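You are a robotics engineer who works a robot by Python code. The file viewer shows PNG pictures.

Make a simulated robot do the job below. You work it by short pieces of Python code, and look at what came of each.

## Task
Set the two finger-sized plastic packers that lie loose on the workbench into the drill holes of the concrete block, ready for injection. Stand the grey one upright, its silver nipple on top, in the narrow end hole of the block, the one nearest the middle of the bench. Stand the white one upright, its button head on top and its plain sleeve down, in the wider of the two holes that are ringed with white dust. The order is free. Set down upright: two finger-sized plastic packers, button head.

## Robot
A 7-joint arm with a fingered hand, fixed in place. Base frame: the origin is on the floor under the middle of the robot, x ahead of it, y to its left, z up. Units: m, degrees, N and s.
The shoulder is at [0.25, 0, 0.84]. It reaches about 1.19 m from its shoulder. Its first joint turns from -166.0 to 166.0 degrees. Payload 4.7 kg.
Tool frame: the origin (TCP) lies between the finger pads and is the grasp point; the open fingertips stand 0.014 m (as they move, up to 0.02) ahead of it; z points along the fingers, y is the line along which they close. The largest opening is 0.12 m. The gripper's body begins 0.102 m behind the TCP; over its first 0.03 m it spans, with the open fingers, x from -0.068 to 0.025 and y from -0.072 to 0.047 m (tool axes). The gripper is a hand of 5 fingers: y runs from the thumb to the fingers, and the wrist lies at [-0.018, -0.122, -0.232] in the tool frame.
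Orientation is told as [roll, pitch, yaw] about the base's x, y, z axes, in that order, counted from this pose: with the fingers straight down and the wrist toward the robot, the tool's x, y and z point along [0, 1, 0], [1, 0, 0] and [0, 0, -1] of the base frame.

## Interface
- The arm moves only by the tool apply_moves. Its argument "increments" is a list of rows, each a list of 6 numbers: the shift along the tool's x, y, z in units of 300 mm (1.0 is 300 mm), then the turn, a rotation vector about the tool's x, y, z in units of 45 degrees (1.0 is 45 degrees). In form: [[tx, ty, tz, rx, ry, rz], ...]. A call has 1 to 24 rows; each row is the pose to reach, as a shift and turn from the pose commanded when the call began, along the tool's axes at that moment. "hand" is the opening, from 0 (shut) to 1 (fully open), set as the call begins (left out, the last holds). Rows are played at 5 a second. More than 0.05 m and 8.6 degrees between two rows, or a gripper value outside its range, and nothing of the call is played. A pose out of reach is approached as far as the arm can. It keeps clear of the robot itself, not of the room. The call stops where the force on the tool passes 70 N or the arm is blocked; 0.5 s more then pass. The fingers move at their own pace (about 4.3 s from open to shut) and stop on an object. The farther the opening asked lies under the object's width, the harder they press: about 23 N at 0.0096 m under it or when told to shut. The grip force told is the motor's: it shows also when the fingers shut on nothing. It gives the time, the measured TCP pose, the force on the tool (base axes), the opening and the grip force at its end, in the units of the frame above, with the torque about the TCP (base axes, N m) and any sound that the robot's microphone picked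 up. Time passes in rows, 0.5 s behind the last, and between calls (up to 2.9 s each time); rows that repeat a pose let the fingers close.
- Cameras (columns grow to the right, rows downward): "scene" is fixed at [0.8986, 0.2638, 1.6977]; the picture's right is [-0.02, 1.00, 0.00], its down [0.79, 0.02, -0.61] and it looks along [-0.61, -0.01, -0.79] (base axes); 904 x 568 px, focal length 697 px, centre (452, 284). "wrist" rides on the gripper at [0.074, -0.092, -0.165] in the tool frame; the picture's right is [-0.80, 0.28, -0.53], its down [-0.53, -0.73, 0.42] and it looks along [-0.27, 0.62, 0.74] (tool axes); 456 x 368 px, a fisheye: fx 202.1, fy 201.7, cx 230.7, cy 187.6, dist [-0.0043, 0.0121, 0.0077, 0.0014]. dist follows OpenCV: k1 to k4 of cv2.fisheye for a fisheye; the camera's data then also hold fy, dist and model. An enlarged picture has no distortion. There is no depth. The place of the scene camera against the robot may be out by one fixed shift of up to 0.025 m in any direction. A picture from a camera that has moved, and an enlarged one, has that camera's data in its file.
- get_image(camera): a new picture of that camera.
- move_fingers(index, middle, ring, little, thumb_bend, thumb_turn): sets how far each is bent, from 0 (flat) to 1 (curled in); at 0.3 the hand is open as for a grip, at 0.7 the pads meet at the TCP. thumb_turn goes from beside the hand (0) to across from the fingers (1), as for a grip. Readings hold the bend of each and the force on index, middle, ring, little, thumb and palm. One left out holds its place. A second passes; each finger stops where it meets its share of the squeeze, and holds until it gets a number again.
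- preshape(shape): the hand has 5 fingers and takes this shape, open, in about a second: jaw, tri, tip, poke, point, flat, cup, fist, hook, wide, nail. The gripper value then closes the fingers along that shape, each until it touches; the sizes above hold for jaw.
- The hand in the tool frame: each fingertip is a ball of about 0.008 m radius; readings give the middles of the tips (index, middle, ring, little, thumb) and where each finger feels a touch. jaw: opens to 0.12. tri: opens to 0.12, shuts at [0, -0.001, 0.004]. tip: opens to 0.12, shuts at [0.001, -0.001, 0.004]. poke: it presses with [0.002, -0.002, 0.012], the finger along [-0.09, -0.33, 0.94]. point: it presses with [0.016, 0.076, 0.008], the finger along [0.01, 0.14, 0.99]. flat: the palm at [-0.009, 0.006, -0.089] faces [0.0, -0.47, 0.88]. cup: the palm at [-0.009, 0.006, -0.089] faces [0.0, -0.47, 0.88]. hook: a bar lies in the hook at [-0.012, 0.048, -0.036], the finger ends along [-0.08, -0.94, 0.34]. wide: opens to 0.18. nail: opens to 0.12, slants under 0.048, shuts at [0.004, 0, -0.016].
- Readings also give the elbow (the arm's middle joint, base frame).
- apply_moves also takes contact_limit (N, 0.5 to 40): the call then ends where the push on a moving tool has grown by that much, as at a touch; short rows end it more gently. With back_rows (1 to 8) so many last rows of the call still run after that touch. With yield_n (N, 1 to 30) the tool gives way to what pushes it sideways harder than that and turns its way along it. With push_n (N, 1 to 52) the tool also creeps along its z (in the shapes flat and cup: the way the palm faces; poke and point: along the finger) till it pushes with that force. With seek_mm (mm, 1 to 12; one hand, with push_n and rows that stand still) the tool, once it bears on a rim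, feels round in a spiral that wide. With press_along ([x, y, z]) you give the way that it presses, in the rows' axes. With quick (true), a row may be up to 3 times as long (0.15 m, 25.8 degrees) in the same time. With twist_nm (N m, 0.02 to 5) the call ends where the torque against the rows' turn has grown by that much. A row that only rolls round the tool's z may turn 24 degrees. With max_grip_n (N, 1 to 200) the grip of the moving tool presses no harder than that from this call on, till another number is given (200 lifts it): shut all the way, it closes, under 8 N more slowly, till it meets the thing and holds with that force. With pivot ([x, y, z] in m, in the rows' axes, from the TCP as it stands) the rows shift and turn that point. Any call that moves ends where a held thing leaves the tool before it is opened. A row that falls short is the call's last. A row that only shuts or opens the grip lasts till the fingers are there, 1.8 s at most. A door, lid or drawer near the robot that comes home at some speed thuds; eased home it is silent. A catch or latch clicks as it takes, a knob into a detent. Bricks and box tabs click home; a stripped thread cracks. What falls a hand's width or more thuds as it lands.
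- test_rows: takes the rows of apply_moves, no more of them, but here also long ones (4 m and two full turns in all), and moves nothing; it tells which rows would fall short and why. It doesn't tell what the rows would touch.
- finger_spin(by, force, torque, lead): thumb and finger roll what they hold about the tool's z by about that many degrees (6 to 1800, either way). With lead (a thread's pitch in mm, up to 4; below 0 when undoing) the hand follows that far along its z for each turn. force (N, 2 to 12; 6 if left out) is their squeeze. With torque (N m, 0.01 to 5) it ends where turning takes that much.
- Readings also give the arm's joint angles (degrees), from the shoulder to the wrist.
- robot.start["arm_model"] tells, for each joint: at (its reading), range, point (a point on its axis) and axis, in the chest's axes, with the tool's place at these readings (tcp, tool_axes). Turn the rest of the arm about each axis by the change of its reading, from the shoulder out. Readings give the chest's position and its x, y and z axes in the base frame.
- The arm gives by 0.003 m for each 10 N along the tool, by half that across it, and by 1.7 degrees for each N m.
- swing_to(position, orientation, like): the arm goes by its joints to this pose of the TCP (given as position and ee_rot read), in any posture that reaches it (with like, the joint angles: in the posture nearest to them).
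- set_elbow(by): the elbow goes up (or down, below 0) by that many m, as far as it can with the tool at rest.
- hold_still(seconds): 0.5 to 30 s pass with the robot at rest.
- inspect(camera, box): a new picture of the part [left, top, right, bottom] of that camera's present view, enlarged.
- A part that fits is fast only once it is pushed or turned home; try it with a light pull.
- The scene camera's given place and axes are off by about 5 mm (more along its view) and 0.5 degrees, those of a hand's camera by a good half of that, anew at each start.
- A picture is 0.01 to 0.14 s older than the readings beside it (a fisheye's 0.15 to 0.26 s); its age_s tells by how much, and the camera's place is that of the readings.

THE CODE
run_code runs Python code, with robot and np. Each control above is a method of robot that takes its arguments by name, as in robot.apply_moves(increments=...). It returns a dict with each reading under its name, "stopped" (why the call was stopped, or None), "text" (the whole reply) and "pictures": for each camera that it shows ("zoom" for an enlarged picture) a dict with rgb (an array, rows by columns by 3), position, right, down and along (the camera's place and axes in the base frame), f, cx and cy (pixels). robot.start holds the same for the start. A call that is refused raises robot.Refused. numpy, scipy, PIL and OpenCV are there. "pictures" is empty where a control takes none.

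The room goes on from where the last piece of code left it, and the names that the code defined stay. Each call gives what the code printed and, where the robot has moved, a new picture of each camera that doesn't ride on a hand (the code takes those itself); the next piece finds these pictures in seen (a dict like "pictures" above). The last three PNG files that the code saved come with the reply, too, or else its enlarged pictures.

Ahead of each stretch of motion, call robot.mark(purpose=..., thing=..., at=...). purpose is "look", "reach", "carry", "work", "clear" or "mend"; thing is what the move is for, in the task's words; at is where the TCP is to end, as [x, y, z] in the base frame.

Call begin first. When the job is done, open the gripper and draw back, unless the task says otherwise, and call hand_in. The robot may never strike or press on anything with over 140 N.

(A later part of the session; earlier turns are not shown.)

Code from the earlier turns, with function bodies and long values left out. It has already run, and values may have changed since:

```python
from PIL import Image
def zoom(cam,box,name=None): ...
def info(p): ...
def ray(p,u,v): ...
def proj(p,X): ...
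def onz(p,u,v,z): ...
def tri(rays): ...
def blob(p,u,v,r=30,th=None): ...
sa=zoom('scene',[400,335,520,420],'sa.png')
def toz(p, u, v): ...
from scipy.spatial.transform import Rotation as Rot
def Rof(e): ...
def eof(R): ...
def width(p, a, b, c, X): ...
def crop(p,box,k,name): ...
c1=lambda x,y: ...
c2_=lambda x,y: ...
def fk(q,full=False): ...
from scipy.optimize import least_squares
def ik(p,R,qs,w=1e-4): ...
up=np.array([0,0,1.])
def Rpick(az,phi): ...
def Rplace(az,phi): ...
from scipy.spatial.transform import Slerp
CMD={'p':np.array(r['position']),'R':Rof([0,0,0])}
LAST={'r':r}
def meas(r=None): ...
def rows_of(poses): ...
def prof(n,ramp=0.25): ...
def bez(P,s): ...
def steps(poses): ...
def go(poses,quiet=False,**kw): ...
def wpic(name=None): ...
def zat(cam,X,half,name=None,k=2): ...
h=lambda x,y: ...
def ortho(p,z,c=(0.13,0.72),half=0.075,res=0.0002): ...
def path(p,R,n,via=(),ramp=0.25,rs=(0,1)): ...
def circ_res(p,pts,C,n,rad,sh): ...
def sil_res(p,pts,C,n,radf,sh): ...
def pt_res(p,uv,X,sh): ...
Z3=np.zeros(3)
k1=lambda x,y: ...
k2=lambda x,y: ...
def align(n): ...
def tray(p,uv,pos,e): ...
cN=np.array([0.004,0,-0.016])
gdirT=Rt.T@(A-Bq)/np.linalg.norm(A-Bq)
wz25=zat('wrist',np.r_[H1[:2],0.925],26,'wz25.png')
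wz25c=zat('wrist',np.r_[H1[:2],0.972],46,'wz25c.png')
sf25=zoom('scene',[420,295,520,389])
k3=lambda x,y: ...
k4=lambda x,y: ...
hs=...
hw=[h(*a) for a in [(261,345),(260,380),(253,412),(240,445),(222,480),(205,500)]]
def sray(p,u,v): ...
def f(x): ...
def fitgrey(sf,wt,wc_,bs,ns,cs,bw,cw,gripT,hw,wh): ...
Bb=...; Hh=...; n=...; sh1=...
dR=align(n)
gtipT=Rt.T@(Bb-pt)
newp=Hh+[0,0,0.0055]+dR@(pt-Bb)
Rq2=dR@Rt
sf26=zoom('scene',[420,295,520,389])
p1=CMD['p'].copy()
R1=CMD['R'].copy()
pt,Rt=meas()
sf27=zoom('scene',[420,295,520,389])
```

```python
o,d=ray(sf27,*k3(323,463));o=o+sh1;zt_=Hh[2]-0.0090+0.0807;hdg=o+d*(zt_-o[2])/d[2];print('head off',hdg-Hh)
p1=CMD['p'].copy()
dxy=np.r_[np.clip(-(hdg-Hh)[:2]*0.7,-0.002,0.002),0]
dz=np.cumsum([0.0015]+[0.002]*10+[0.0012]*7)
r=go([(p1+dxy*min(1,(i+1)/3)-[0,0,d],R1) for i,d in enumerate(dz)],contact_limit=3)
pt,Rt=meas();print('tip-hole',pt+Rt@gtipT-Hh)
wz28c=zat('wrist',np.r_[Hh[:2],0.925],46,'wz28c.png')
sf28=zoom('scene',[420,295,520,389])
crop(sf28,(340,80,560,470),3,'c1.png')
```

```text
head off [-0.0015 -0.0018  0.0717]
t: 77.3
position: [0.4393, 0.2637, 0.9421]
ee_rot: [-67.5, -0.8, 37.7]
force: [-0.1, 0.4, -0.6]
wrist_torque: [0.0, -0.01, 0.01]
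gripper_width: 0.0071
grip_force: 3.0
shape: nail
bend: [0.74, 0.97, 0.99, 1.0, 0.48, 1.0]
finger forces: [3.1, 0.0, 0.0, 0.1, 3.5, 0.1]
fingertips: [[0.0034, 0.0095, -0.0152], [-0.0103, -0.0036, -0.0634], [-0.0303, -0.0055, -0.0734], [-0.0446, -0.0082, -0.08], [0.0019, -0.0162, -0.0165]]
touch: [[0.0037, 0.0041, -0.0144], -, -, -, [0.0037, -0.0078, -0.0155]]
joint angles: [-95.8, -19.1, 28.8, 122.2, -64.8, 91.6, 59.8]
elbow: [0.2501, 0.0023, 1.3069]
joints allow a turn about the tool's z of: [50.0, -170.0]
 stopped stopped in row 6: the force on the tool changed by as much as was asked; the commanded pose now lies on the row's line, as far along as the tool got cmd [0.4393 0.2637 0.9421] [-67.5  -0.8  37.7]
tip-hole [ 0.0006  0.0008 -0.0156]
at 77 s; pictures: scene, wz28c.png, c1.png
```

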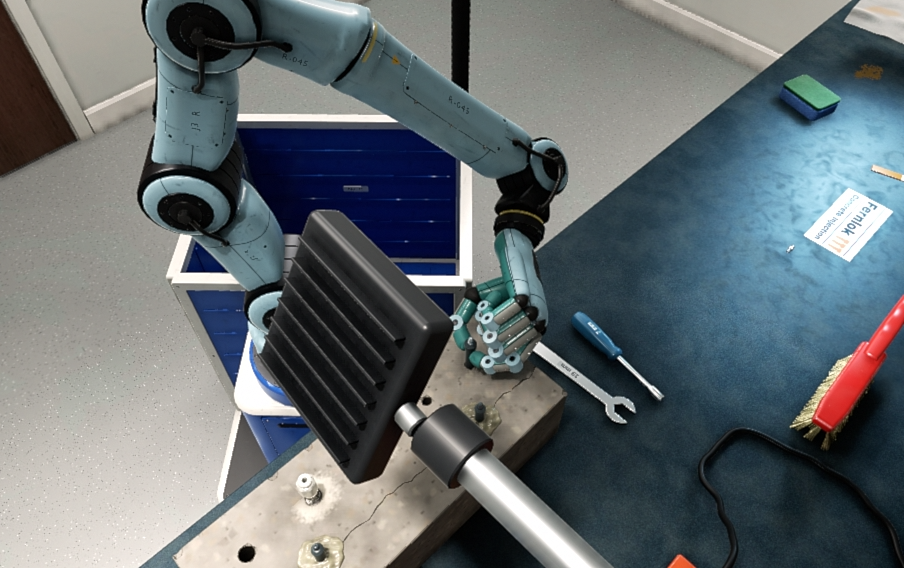

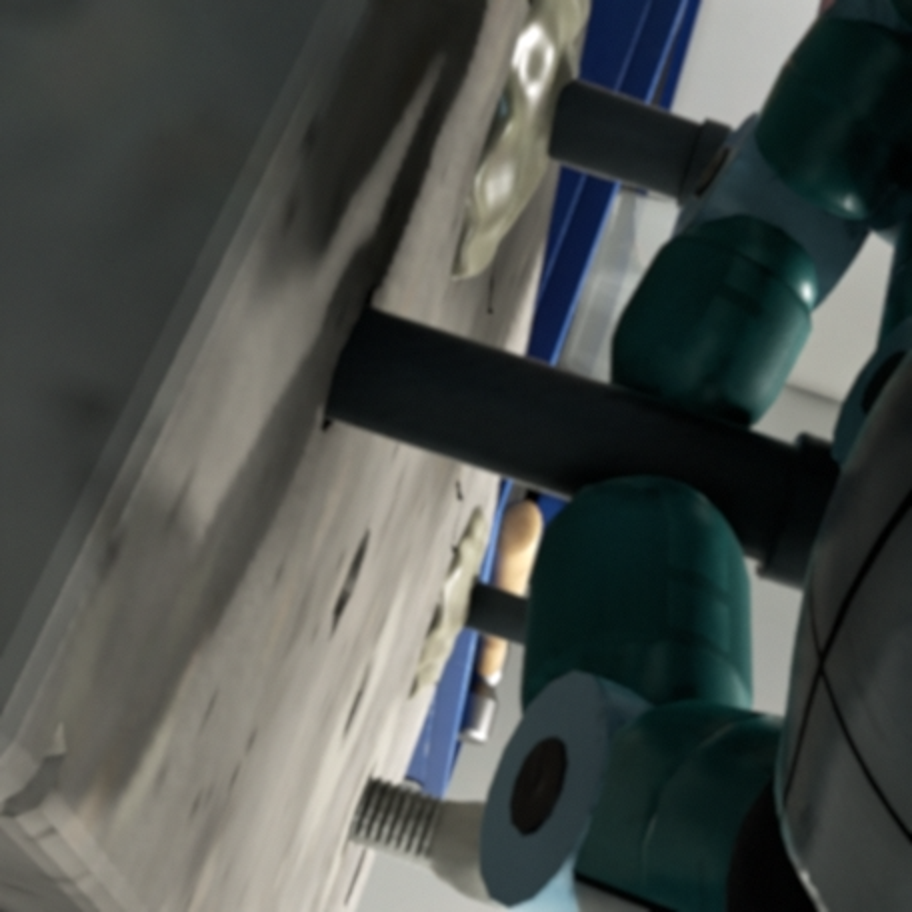

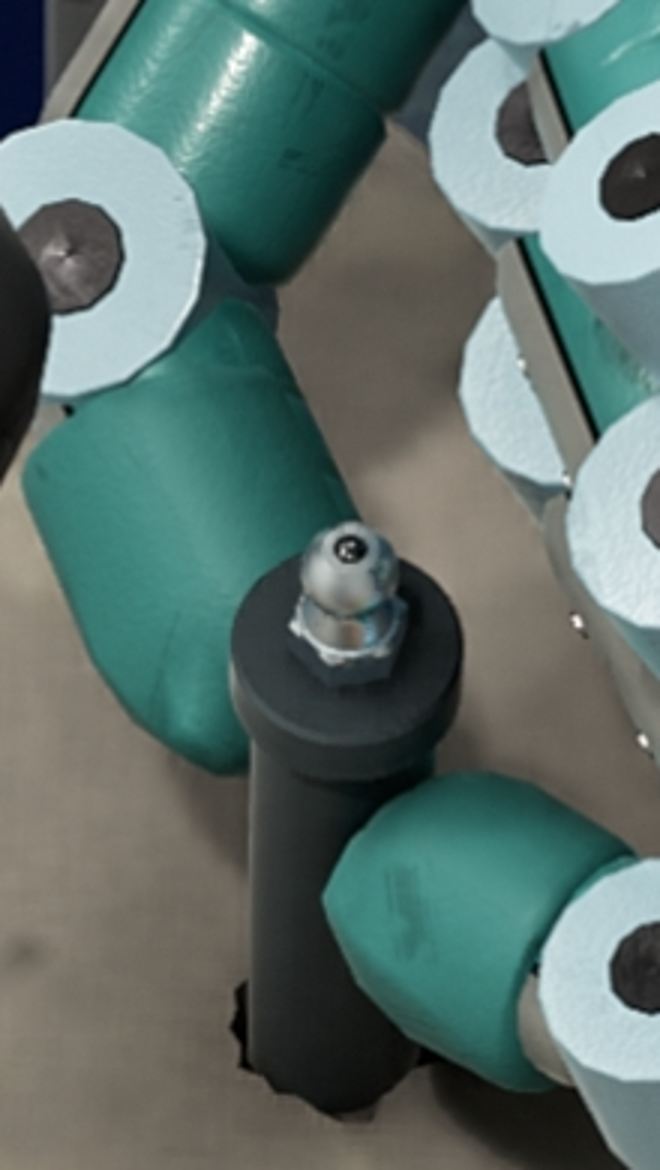

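```python
robot.mark(purpose='work',thing='grey packer',at=[0.439,0.263,0.938])
p1=CMD['p'].copy();R1=CMD['R'].copy()
r=go([(p1+np.array([-0.0003,-0.0004,0])*min(1,i/2)-[0,0,0.0008*i],R1) for i in range(1,13)],contact_limit=5)
pt,Rt=meas();print('tip-hole',pt+Rt@gtipT-Hh)
wz29c=zat('wrist',np.r_[Hh[:2],0.925],46,'wz29c.png')
sf29=zoom('scene',[420,295,520,389])
crop(sf29,(340,80,560,470),3,'c1.png')
```

```text
t: 79.5
position: [0.4381, 0.2638, 0.9393]
ee_rot: [-67.5, -0.8, 37.7]
force: [0.8, 3.1, -1.1]
wrist_torque: [-0.01, 0.02, 0.02]
gripper_width: 0.0064
grip_force: 5.0
shape: nail
bend: [0.74, 0.99, 1.0, 1.0, 0.48, 1.0]
finger forces: [6.6, 0.0, 0.0, 0.0, 4.2, 0.0]
fingertips: [[0.0042, 0.0106, -0.0139], [-0.0095, -0.0033, -0.0667], [-0.0296, -0.0059, -0.0759], [-0.0438, -0.0076, -0.0821], [0.0011, -0.0144, -0.017]]
touch: [[0.0042, 0.0052, -0.0138], -, -, -, [0.0023, -0.0066, -0.0158]]
joint angles: [-96.0, -19.1, 29.0, 122.3, -64.6, 91.6, 60.3]
elbow: [0.2487, 0.0042, 1.3021]
joints allow a turn about the tool's z of: [50.0, -180.0]
 stopped stopped in row 8: the force on the tool changed by as much as was asked; the commanded pose now lies on the row's line, as far along as the tool got cmd [0.4381 0.2638 0.9393] [-67.5  -0.8  37.7]
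tip-hole [-0.0006  0.0009 -0.0184]
at 80 s; pictures: scene, wz29c.png, c1.png
```

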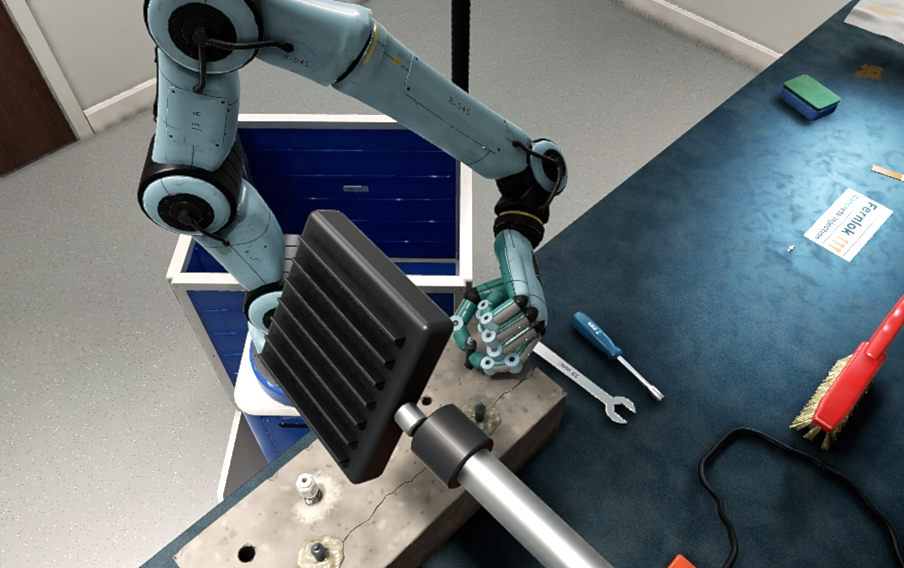

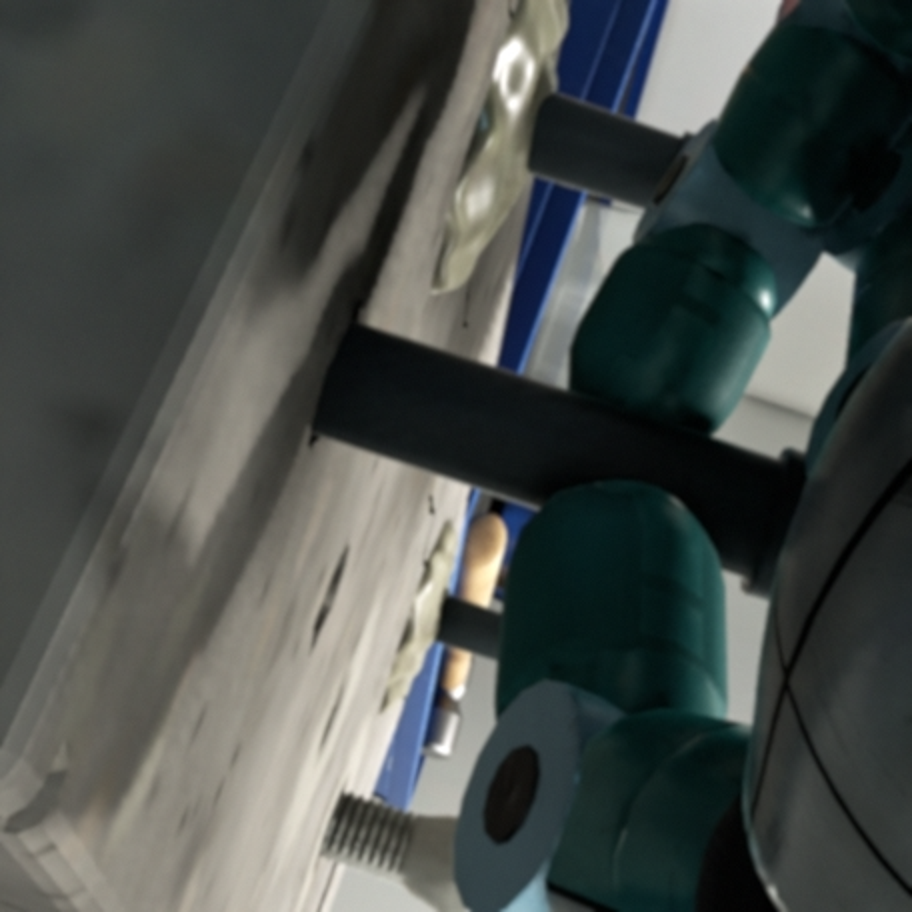

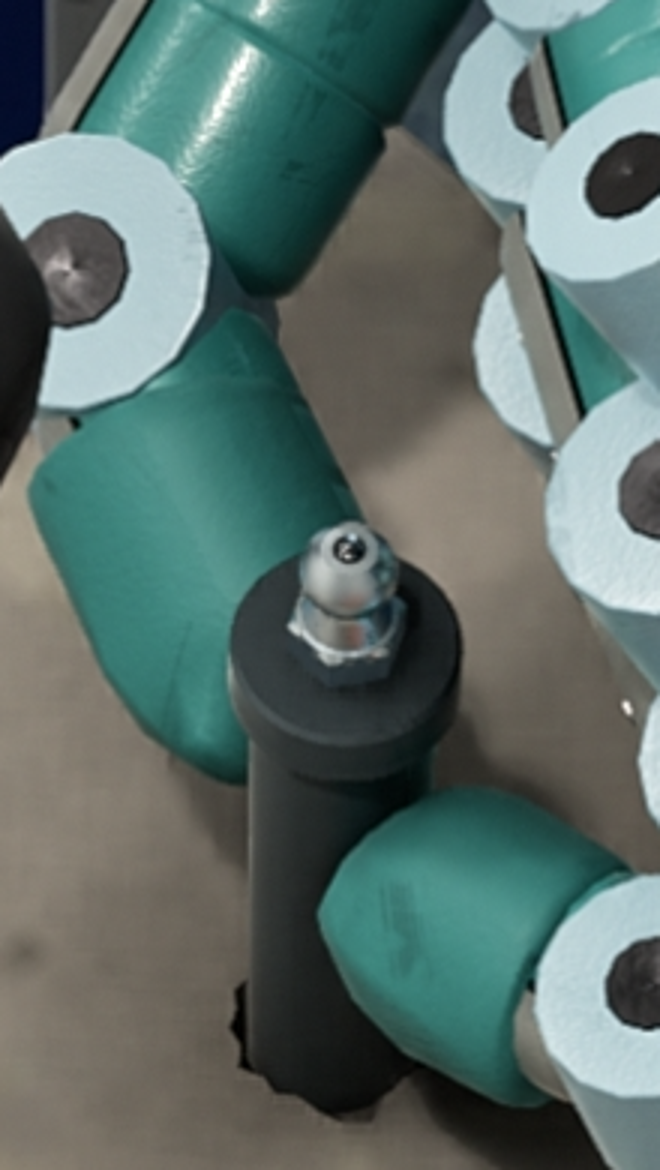

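```python
pt,Rt=meas()
o,d=ray(sf29,*k3(348,549));o=o+sh1;top=o+d*(0.9712-o[2])/d[2];print(top)
ft=np.array([-0.09,-0.33,0.94]);ft/=np.linalg.norm(ft);pk=np.array([0.002,-0.002,0.012])
v=np.cross(Rt@ft,-up);ang=np.arccos((Rt@ft)@-up);print(np.degrees(ang))
Rk=Rot.from_euler('z',-12,degrees=True).as_matrix()@Rot.from_rotvec(v/np.linalg.norm(v)*(ang-np.radians(10))).as_matrix()@Rt
hovk=top+[0,0,0.022]-Rk@pk;print(hovk,eof(Rk))
g0=CMD['p']+CMD['R']@cN;g1=hovk+Rk@cN;print(g0,g1)
sl=Slerp([0,1],Rot.from_matrix([CMD['R'],Rk]))
ps=[(CMD['p'],CMD['R'])]*3
sp_=list(prof(9,0.35))+[1]*5;sr=[0]*3+list(prof(11,0.25))
for a,b in zip(sp_,sr):
    R=sl(b).as_matrix();g=np.r_[g0[:2]+(g1-g0)[:2]*b,g0[2]+(g1-g0)[2]*a];ps.append((g-R@cN,R))
print(steps(ps));print(robot.test_rows(increments=rows_of(ps))['text'])
q=np.array(LAST['r']['joint angles'])
for p,R in ps[2::2]:
    q,e=ik(p,R,q);print((p+R@cN).round(3),q.round(0),round(e,3),'wrist',(p+R@[-0.018,-0.122,-0.232]).round(3),'elbow',fk(q,True)[2][3].round(2),'midDIP',(p+R@[-0.01,0.003,-0.042]).round(3))
```

```text
[0.4292 0.271  0.9712]
73.67595259874331
[0.4276 0.2697 1.0054] [ -5.0168 -18.0977  14.1959]
[0.4281 0.2767 0.9417] [0.4216 0.2737 1.0202]
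(np.float64(0.012301757272196706), np.float64(7.544837641611724))
every row is in reach
fingertips at the last pose, as now bent (base frame): [[0.433, 0.275, 1.022], [0.405, 0.258, 1.068], [0.405, 0.238, 1.078], [0.404, 0.224, 1.084], [0.409, 0.267, 1.017]]
[0.428 0.277 0.942] [-96. -19.  29. 122. -65.  92.  60.] 0.0 wrist [0.214 0.352 1.043] elbow [0.25 0.01 1.3 ] midDIP [0.419 0.293 0.965]
[0.428 0.277 0.951] [-96. -19.  28. 122. -65.  92.  59.] 0.0 wrist [0.214 0.352 1.052] elbow [ 0.25 -0.    1.3 ] midDIP [0.419 0.293 0.974]
[0.428 0.277 0.975] [-96. -21.  26. 121. -65.  93.  57.] 0.0 wrist [0.214 0.35  1.079] elbow [ 0.25 -0.02  1.31] midDIP [0.419 0.292 0.998]
[0.427 0.276 1.   ] [-95. -25.  24. 120. -63.  92.  61.] 0.0 wrist [0.22  0.334 1.127] elbow [ 0.26 -0.06  1.3 ] midDIP [0.419 0.287 1.027]
[0.425 0.275 1.018] [-94. -29.  23. 120. -60.  88.  68.] 0.0 wrist [0.228 0.307 1.166] elbow [ 0.26 -0.11  1.3 ] midDIP [0.419 0.28  1.046]
[0.424 0.275 1.02 ] [-93. -34.  23. 121. -59.  83.  78.] 0.0 wrist [0.236 0.275 1.183] elbow [ 0.26 -0.15  1.29] midDIP [0.42  0.272 1.049]
[0.422 0.274 1.02 ] [-92. -40.  23. 123. -58.  77.  88.] 0.0 wrist [0.242 0.241 1.189] elbow [ 0.26 -0.19  1.27] midDIP [0.419 0.264 1.048]
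[0.422 0.274 1.02 ] [-91. -42.  23. 124. -58.  75.  93.] 0.0 wrist [0.245 0.226 1.189] elbow [ 0.26 -0.2   1.26] midDIP [0.419 0.261 1.047]
at 80 s; pictures: scene
```

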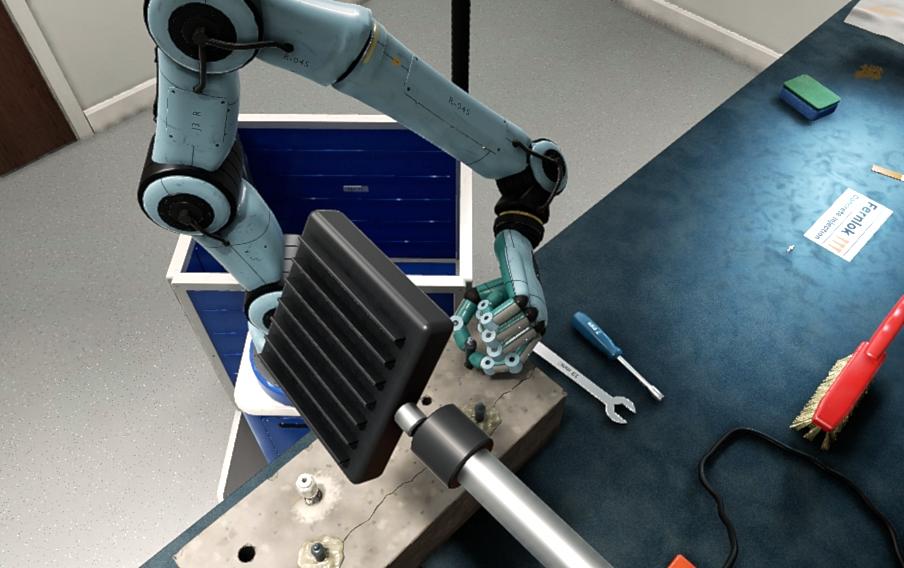

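```python
robot.mark(purpose='clear',thing='grey packer',at=[float(a) for a in hovk])
r=go(ps,hand=0.028/0.12)
sf30=zoom('scene',[420,295,520,389])
crop(sf30,(340,80,560,470),3,'c1.png')
if not r['stopped']:
    robot.mark(purpose='work',thing='grey packer',at=[float(hovk[0]),float(hovk[1]),0.98])
    r=robot.preshape(shape='poke');LAST['r']=r;print(r['text'])
wz31=zat('wrist',top,50,'wz31.png')
sf31=zoom('scene',[420,295,520,389])
crop(sf31,(340,80,560,470),3,'c2.png')
```

```text
t: 84.4
position: [0.4276, 0.2676, 1.0043]
ee_rot: [-5.1, -18.0, 14.0]
force: [0.3, 0.2, 0.7]
wrist_torque: [-0.01, -0.01, -0.04]
gripper_width: 0.0293
grip_force: 0.0
shape: nail
bend: [0.71, 0.93, 0.95, 0.96, 0.48, 1.0]
finger forces: [0.0, 0.1, 0.0, 0.1, 0.0, 0.0]
fingertips: [[0.0029, 0.0227, -0.0146], [-0.01, -0.0041, -0.0567], [-0.0295, -0.0084, -0.0659], [-0.043, -0.0093, -0.0742], [0.0021, -0.0242, -0.0168]]
joint angles: [-91.6, -42.4, 23.6, 124.4, -57.4, 75.1, 93.0]
elbow: [0.2539, -0.2019, 1.2668]
joints allow a turn about the tool's z of: [100.0, -40.0]
 stopped None cmd [0.4276 0.2697 1.0054] [ -5.0168 -18.0977  14.1959]
t: 86.0
position: [0.4274, 0.2675, 1.0041]
ee_rot: [-5.1, -18.0, 14.0]
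force: [-0.1, 0.3, 0.0]
wrist_torque: [0.03, -0.01, 0.03]
gripper_width: 0.0002
grip_force: 0.0
shape: poke
bend: [0.69, 0.91, 0.92, 0.93, 1.0, 0.96]
finger forces: [0.0, 0.0, 0.1, 0.1, 0.0, 0.0]
fingertips: [[0.002, 0.0051, 0.0051], [-0.0108, -0.0034, -0.0531], [-0.0305, -0.0099, -0.0594], [-0.0455, -0.0112, -0.0681], [0.012, 0.0013, -0.0466]]
joint angles: [-91.7, -42.4, 23.6, 124.5, -57.4, 75.1, 93.0]
elbow: [0.2539, -0.2019, 1.2668]
chest position: [0.25, -0.0005, 0.8386]
chest axes: [[1.0, 0.0, -0.0001], [0.0, 1.0, 0.0], [0.0001, 0.0, 1.0]]
at 86 s; pictures: scene, c1.png, wz31.png, c2.png
```

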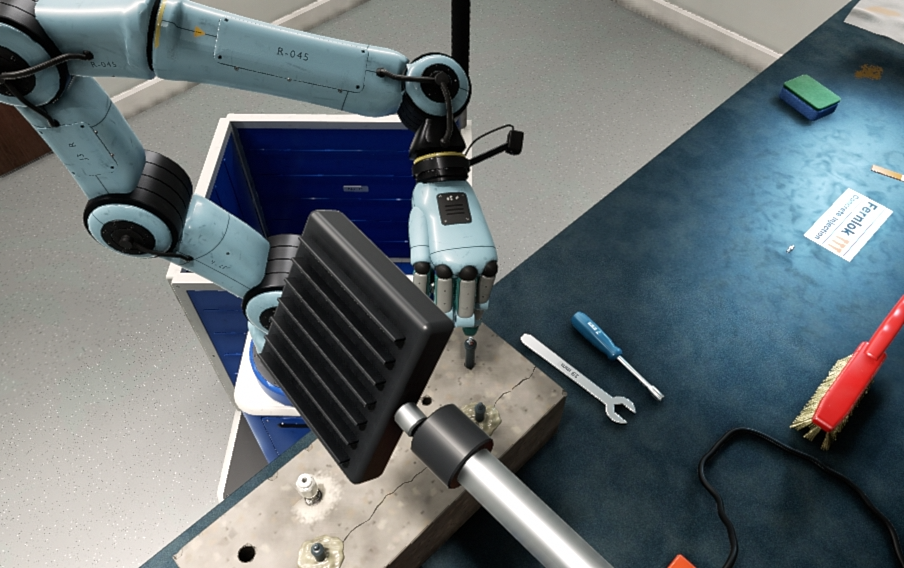

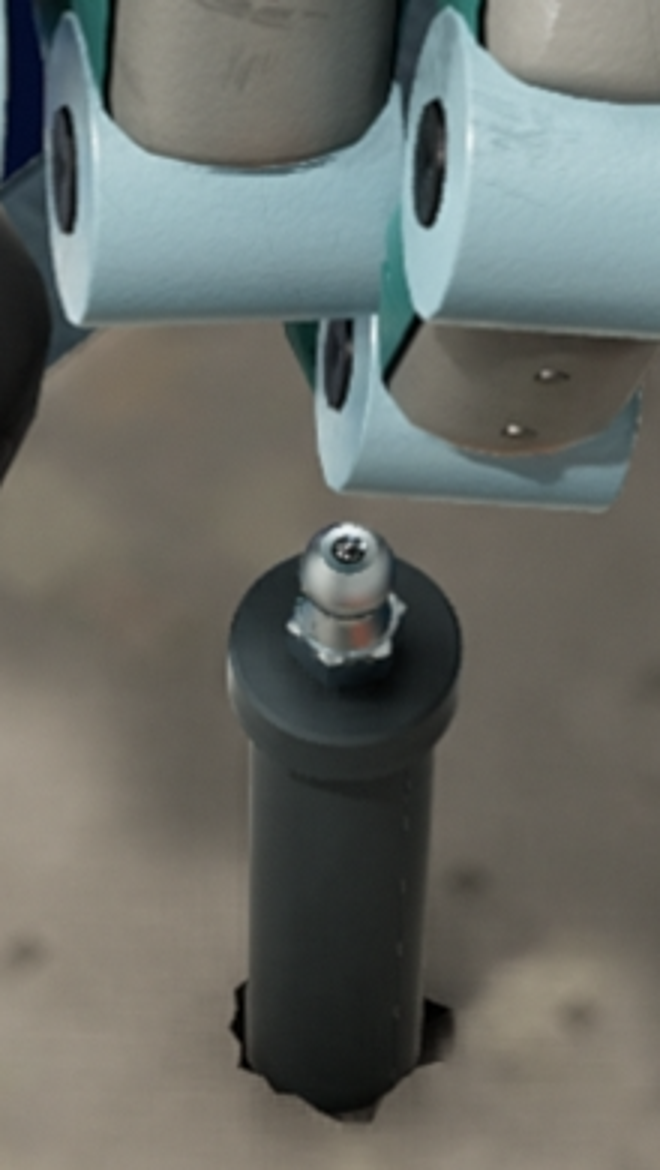

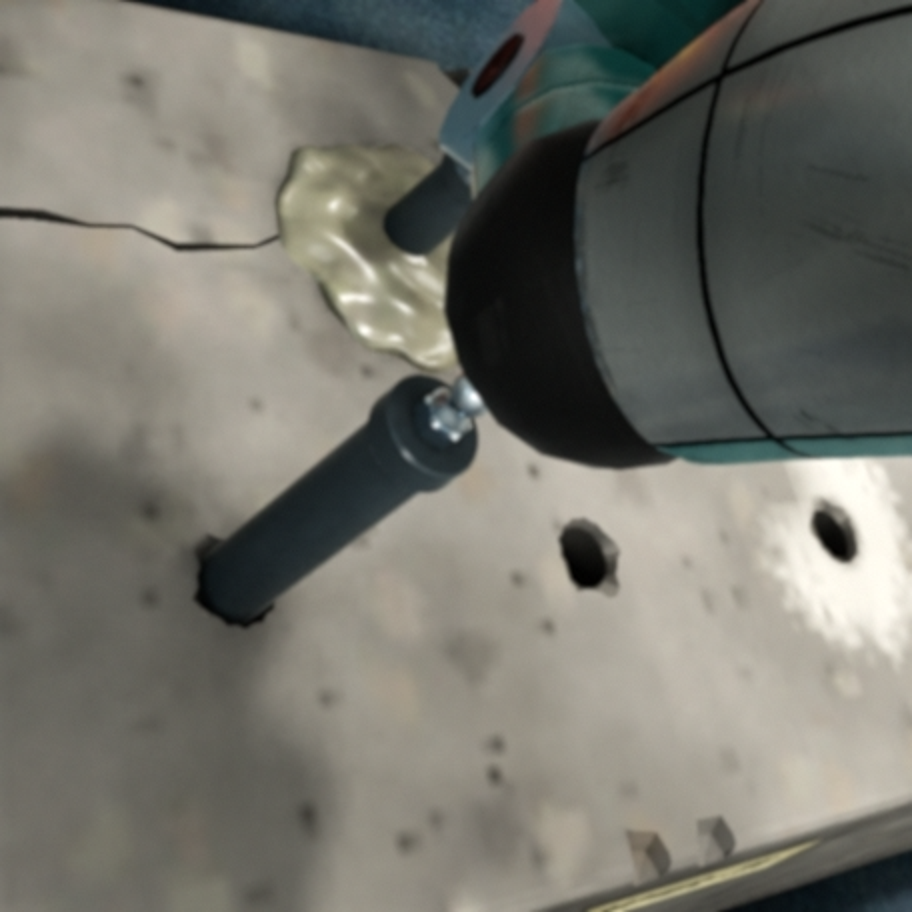

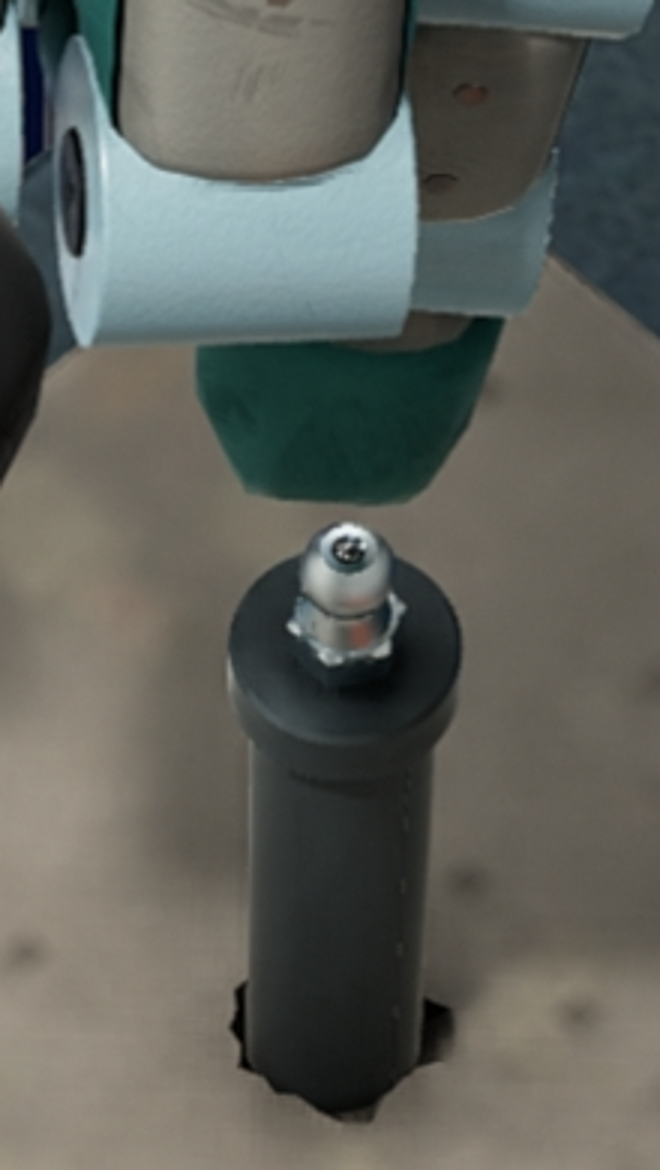

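```python
pt,Rt=meas()
o,d=ray(sf31,*k3(347,570))
print('ball',tri([(o+sh1,d),ray(wz31,*h(468,396))]),onz(wz31,*h(468,396),0.9685))
print('hole',onz(wz31,*h(233,587),0.9085),onz(wz31,*h(233,587),0.910))
print('poke pt',pt+Rt@pk,'tip centre',pt+Rt@[0.002,0.0051,0.0051])
o,d=ray(sf31,*k3(335,500));o=o+sh1
for z in (0.99,0.993):print(o+d*(z-o[2])/d[2])
```

```text
ball (array([0.4301, 0.2724, 0.9694]), [np.float64(0.0013992335848572262), np.float64(0.0013992335848570926)]) [0.4312 0.2735 0.9685]
hole [0.4279 0.2734 0.9085] [0.4268 0.2738 0.91  ]
poke pt [0.429  0.2688 0.9919] tip centre [0.4333 0.2706 1.0007]
[0.4377 0.2698 0.99  ]
[0.4397 0.2698 0.993 ]
at 86 s; pictures: none, as the robot has not moved
```

```python
p1=CMD['p'].copy();dxy=np.array([-0.0018,0.0008,0])
dz=np.cumsum([0.003,0.005,0.005,0.003,0.002]+[0.0012]*19)
r=go([(p1+dxy*min(1,(i+1)/3)-[0,0,d],Rk) for i,d in enumerate(dz)],contact_limit=20)
pt,Rt=meas();print('poke pt',pt+Rt@pk)
wz32=zat('wrist',top-[0,0,0.03],45,'wz32.png')
sf32=zoom('scene',[420,295,520,389])
crop(sf32,(340,80,560,470),3,'c2.png')
```

```text
t: 90.7
position: [0.4246, 0.2688, 0.9817]
ee_rot: [-4.5, -18.2, 14.1]
force: [0.0, -0.6, 2.5]
wrist_torque: [0.03, 0.04, 0.02]
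gripper_width: 0.0002
grip_force: 0.1
shape: poke
bend: [0.71, 0.93, 0.95, 0.96, 1.0, 1.0]
finger forces: [3.1, 0.1, 0.0, 0.1, 0.0, 0.0]
fingertips: [[0.0032, 0.0007, 0.0044], [-0.0104, -0.0045, -0.0558], [-0.0298, -0.0077, -0.0659], [-0.0434, -0.0098, -0.073], [0.0068, -0.0037, -0.0491]]
touch: [[0.0036, 0.0003, 0.0097], -, -, -, -]
joint angles: [-92.1, -42.9, 25.4, 126.3, -58.4, 73.5, 96.4]
elbow: [0.2582, -0.1997, 1.264]
joints allow a turn about the tool's z of: [100.0, -40.0]
 stopped stopped in row 21: the force on the tool changed by as much as was asked; the commanded pose now lies on the row's line, as far along as the tool got cmd [0.4246 0.2688 0.9817] [ -4.5 -18.2  14.1]
poke pt [0.4262 0.2703 0.9696]
at 91 s; pictures: scene, wz32.png, c2.png
```

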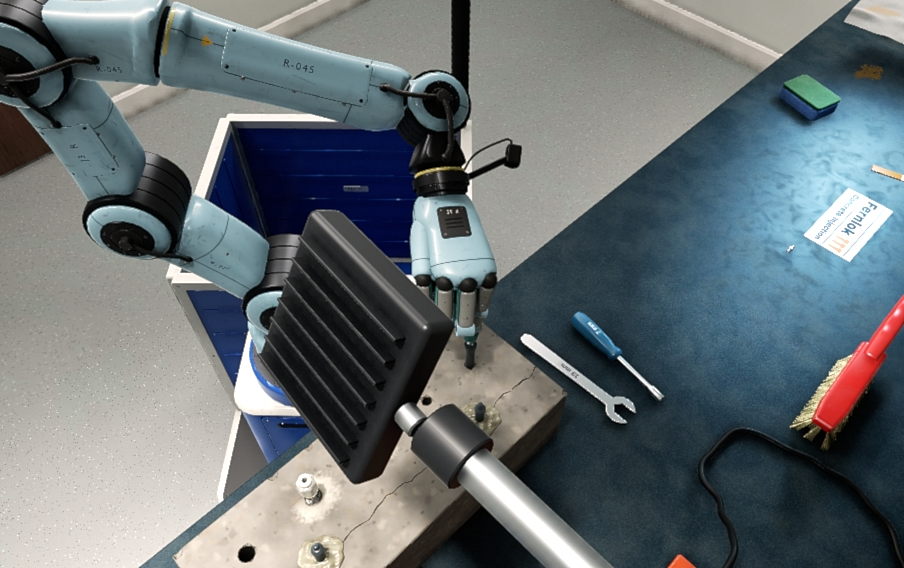

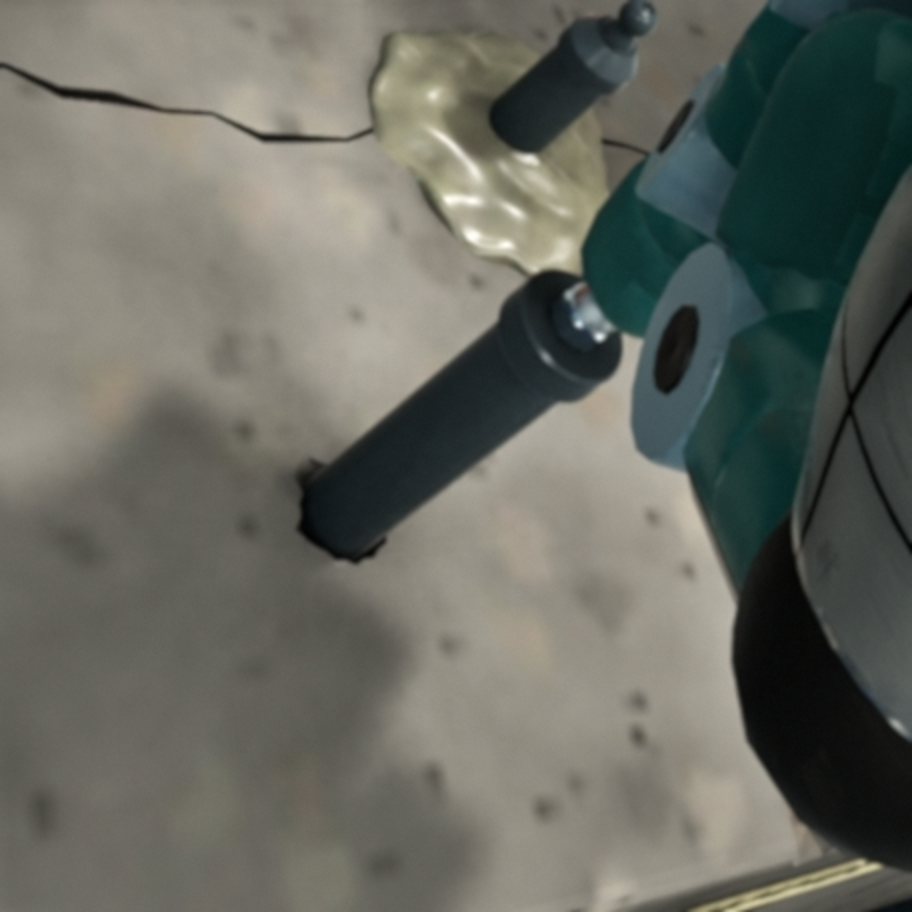

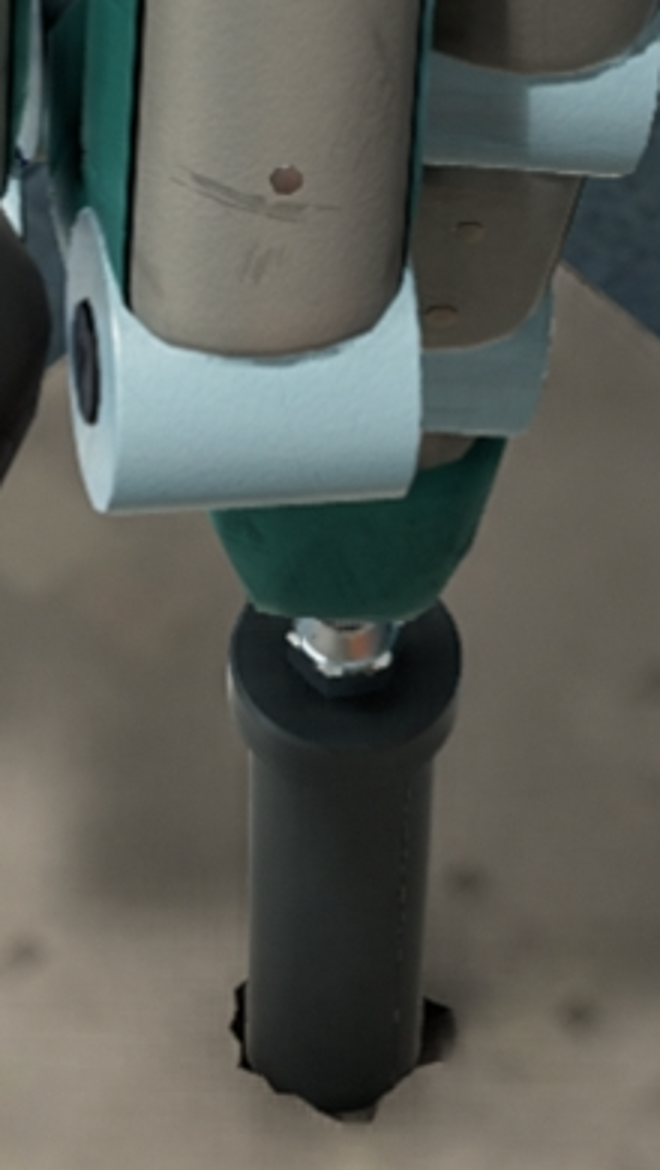

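```python
p1=CMD['p'].copy();R1=CMD['R'].copy()
dz=np.cumsum([0.002]*4+[0.001]*18)
r=go([(p1-[0,0,d],R1) for d in dz],contact_limit=30)
pt,Rt=meas();print('poke pt',pt+Rt@pk)
wz33=zat('wrist',top-[0,0,0.03],45,'wz33.png')
sf33=zoom('scene',[420,295,520,389])
crop(sf33,(340,80,560,470),3,'c2.png')
```

```text
t: 93.8
position: [0.4246, 0.2692, 0.9813]
ee_rot: [-4.8, -18.3, 14.2]
force: [-1.4, -0.6, 3.9]
wrist_torque: [-0.02, 0.04, -0.01]
gripper_width: 0.0002
grip_force: 0.1
shape: poke
bend: [0.71, 0.93, 0.95, 0.96, 1.0, 1.0]
finger forces: [3.7, 0.0, 0.1, 0.1, 0.1, 0.1]
fingertips: [[0.0032, 0.0007, 0.0044], [-0.0104, -0.0045, -0.0558], [-0.0298, -0.0077, -0.0659], [-0.0434, -0.0098, -0.073], [0.0068, -0.0037, -0.0491]]
touch: [[0.0034, -0.0004, 0.0105], -, -, -, -]
joint angles: [-92.2, -42.8, 25.6, 126.3, -58.5, 73.5, 96.4]
elbow: [0.2572, -0.1971, 1.2658]
joints allow a turn about the tool's z of: [100.0, -40.0]
 stopped stopped in row 13: the force on the tool changed by as much as was asked; the commanded pose now lies on the row's line, as far along as the tool got cmd [0.4246 0.2692 0.9813] [ -4.8 -18.3  14.2]
poke pt [0.4262 0.2706 0.9692]
at 94 s; pictures: scene, wz33.png, c2.png
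```

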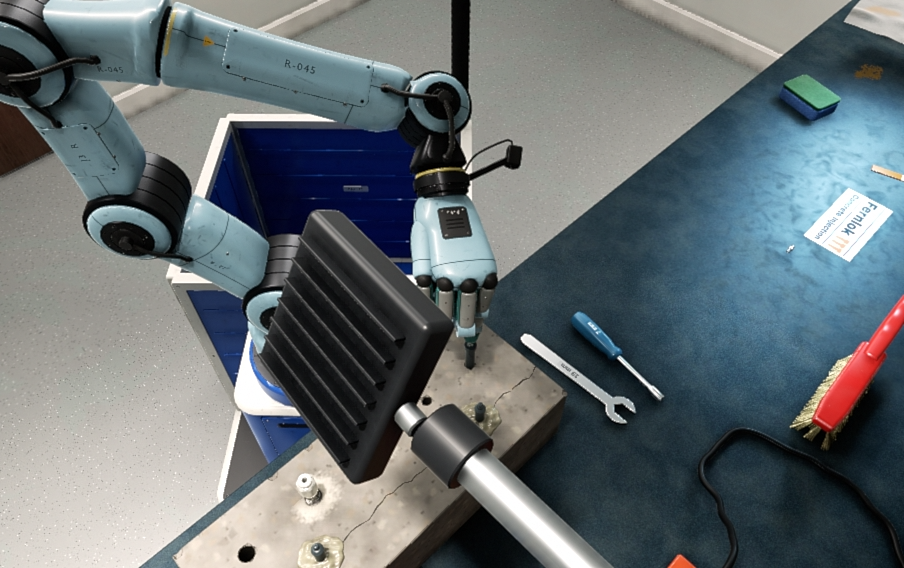

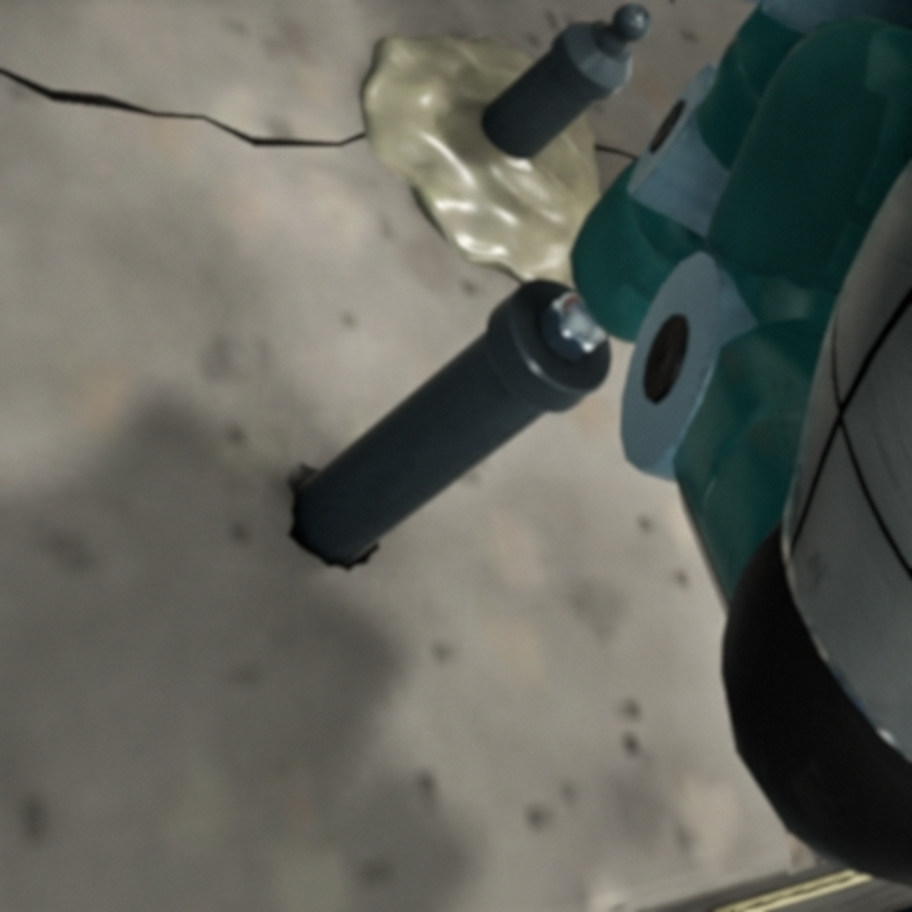

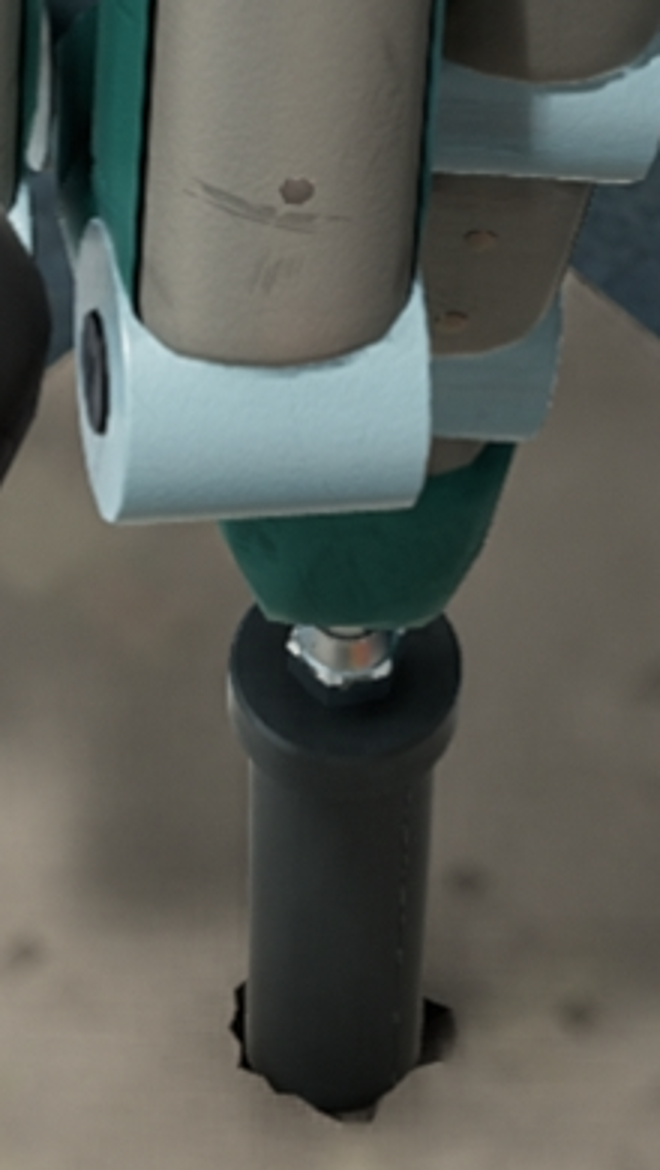

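```python
tg=CMD['p']+[-0.035,0.02,0.11]
robot.mark(purpose='clear',thing='grey packer',at=[float(a) for a in tg])
r=go(path(tg,CMD['R'],7,via=[CMD['p']+[0,0,0.07]],ramp=0.35))
r=robot.preshape(shape='jaw');LAST['r']=r;print(r['text'])
w34=wpic('w34.png')
sf34=zoom('scene',[230,300,560,540],'sf34.png')
sfa=zoom('scene',[420,295,520,389]);sfb=zoom('scene',[250,440,370,535])
wza=zat('wrist',np.array([0.428,0.272,0.94]),30);wzb=zat('wrist',np.array([0.604,0.096,0.935]),25)
cv=Image.new('RGB',(912,912))
cv.paste(Image.fromarray(sfa['rgb']).crop((222,80,678,536)),(0,0));cv.paste(Image.fromarray(sfb['rgb']).crop((222,80,678,536)),(456,0))
cv.paste(Image.fromarray(wza['rgb']),(0,456));cv.paste(Image.fromarray(wzb['rgb']),(456,456));cv.save('fin.png')
```

```text
t: 95.8
position: [0.3904, 0.2897, 1.0901]
ee_rot: [-4.9, -17.7, 14.2]
force: [-0.7, -0.2, -0.6]
wrist_torque: [-0.01, 0.0, 0.01]
gripper_width: 0.0002
grip_force: 0.1
shape: poke
bend: [0.71, 0.93, 0.95, 0.96, 1.0, 1.0]
finger forces: [0.0, 0.0, 0.1, 0.0, 0.0, 0.0]
fingertips: [[0.0033, -0.0013, 0.0034], [-0.0104, -0.0045, -0.0558], [-0.0298, -0.0077, -0.0659], [-0.0434, -0.0098, -0.073], [0.0068, -0.0037, -0.0491]]
joint angles: [-99.6, -37.8, 19.2, 114.6, -55.1, 86.7, 89.4]
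elbow: [0.2799, -0.1845, 1.2771]
joints allow a turn about the tool's z of: [80.0, -230.0]
 stopped None cmd [0.3896 0.2892 1.0913] [ -4.8 -18.3  14.2]
t: 96.7
position: [0.3906, 0.2896, 1.0898]
ee_rot: [-4.9, -17.7, 14.2]
force: [0.2, -0.4, 0.2]
wrist_torque: [-0.02, 0.03, -0.04]
gripper_width: 0.1131
grip_force: 0.0
shape: jaw
bend: [0.31, 0.32, 0.37, 0.41, 0.32, 0.98]
finger forces: [0.1, 0.1, 0.0, 0.1, 0.0, 0.0]
fingertips: [[0.0071, 0.0676, 0.0035], [-0.0128, 0.0653, 0.005], [-0.0325, 0.0587, 0.0021], [-0.0513, 0.0555, -0.0172], [0.0002, -0.0653, 0.0041]]
joint angles: [-99.6, -37.8, 19.2, 114.7, -55.1, 86.6, 89.4]
elbow: [0.2799, -0.1845, 1.2771]
chest position: [0.25, -0.0005, 0.8386]
chest axes: [[1.0, 0.0, -0.0001], [0.0, 1.0, 0.0], [0.0001, 0.0, 1.0]]
at 97 s; pictures: scene, w34.png, sf34.png, fin.png
```

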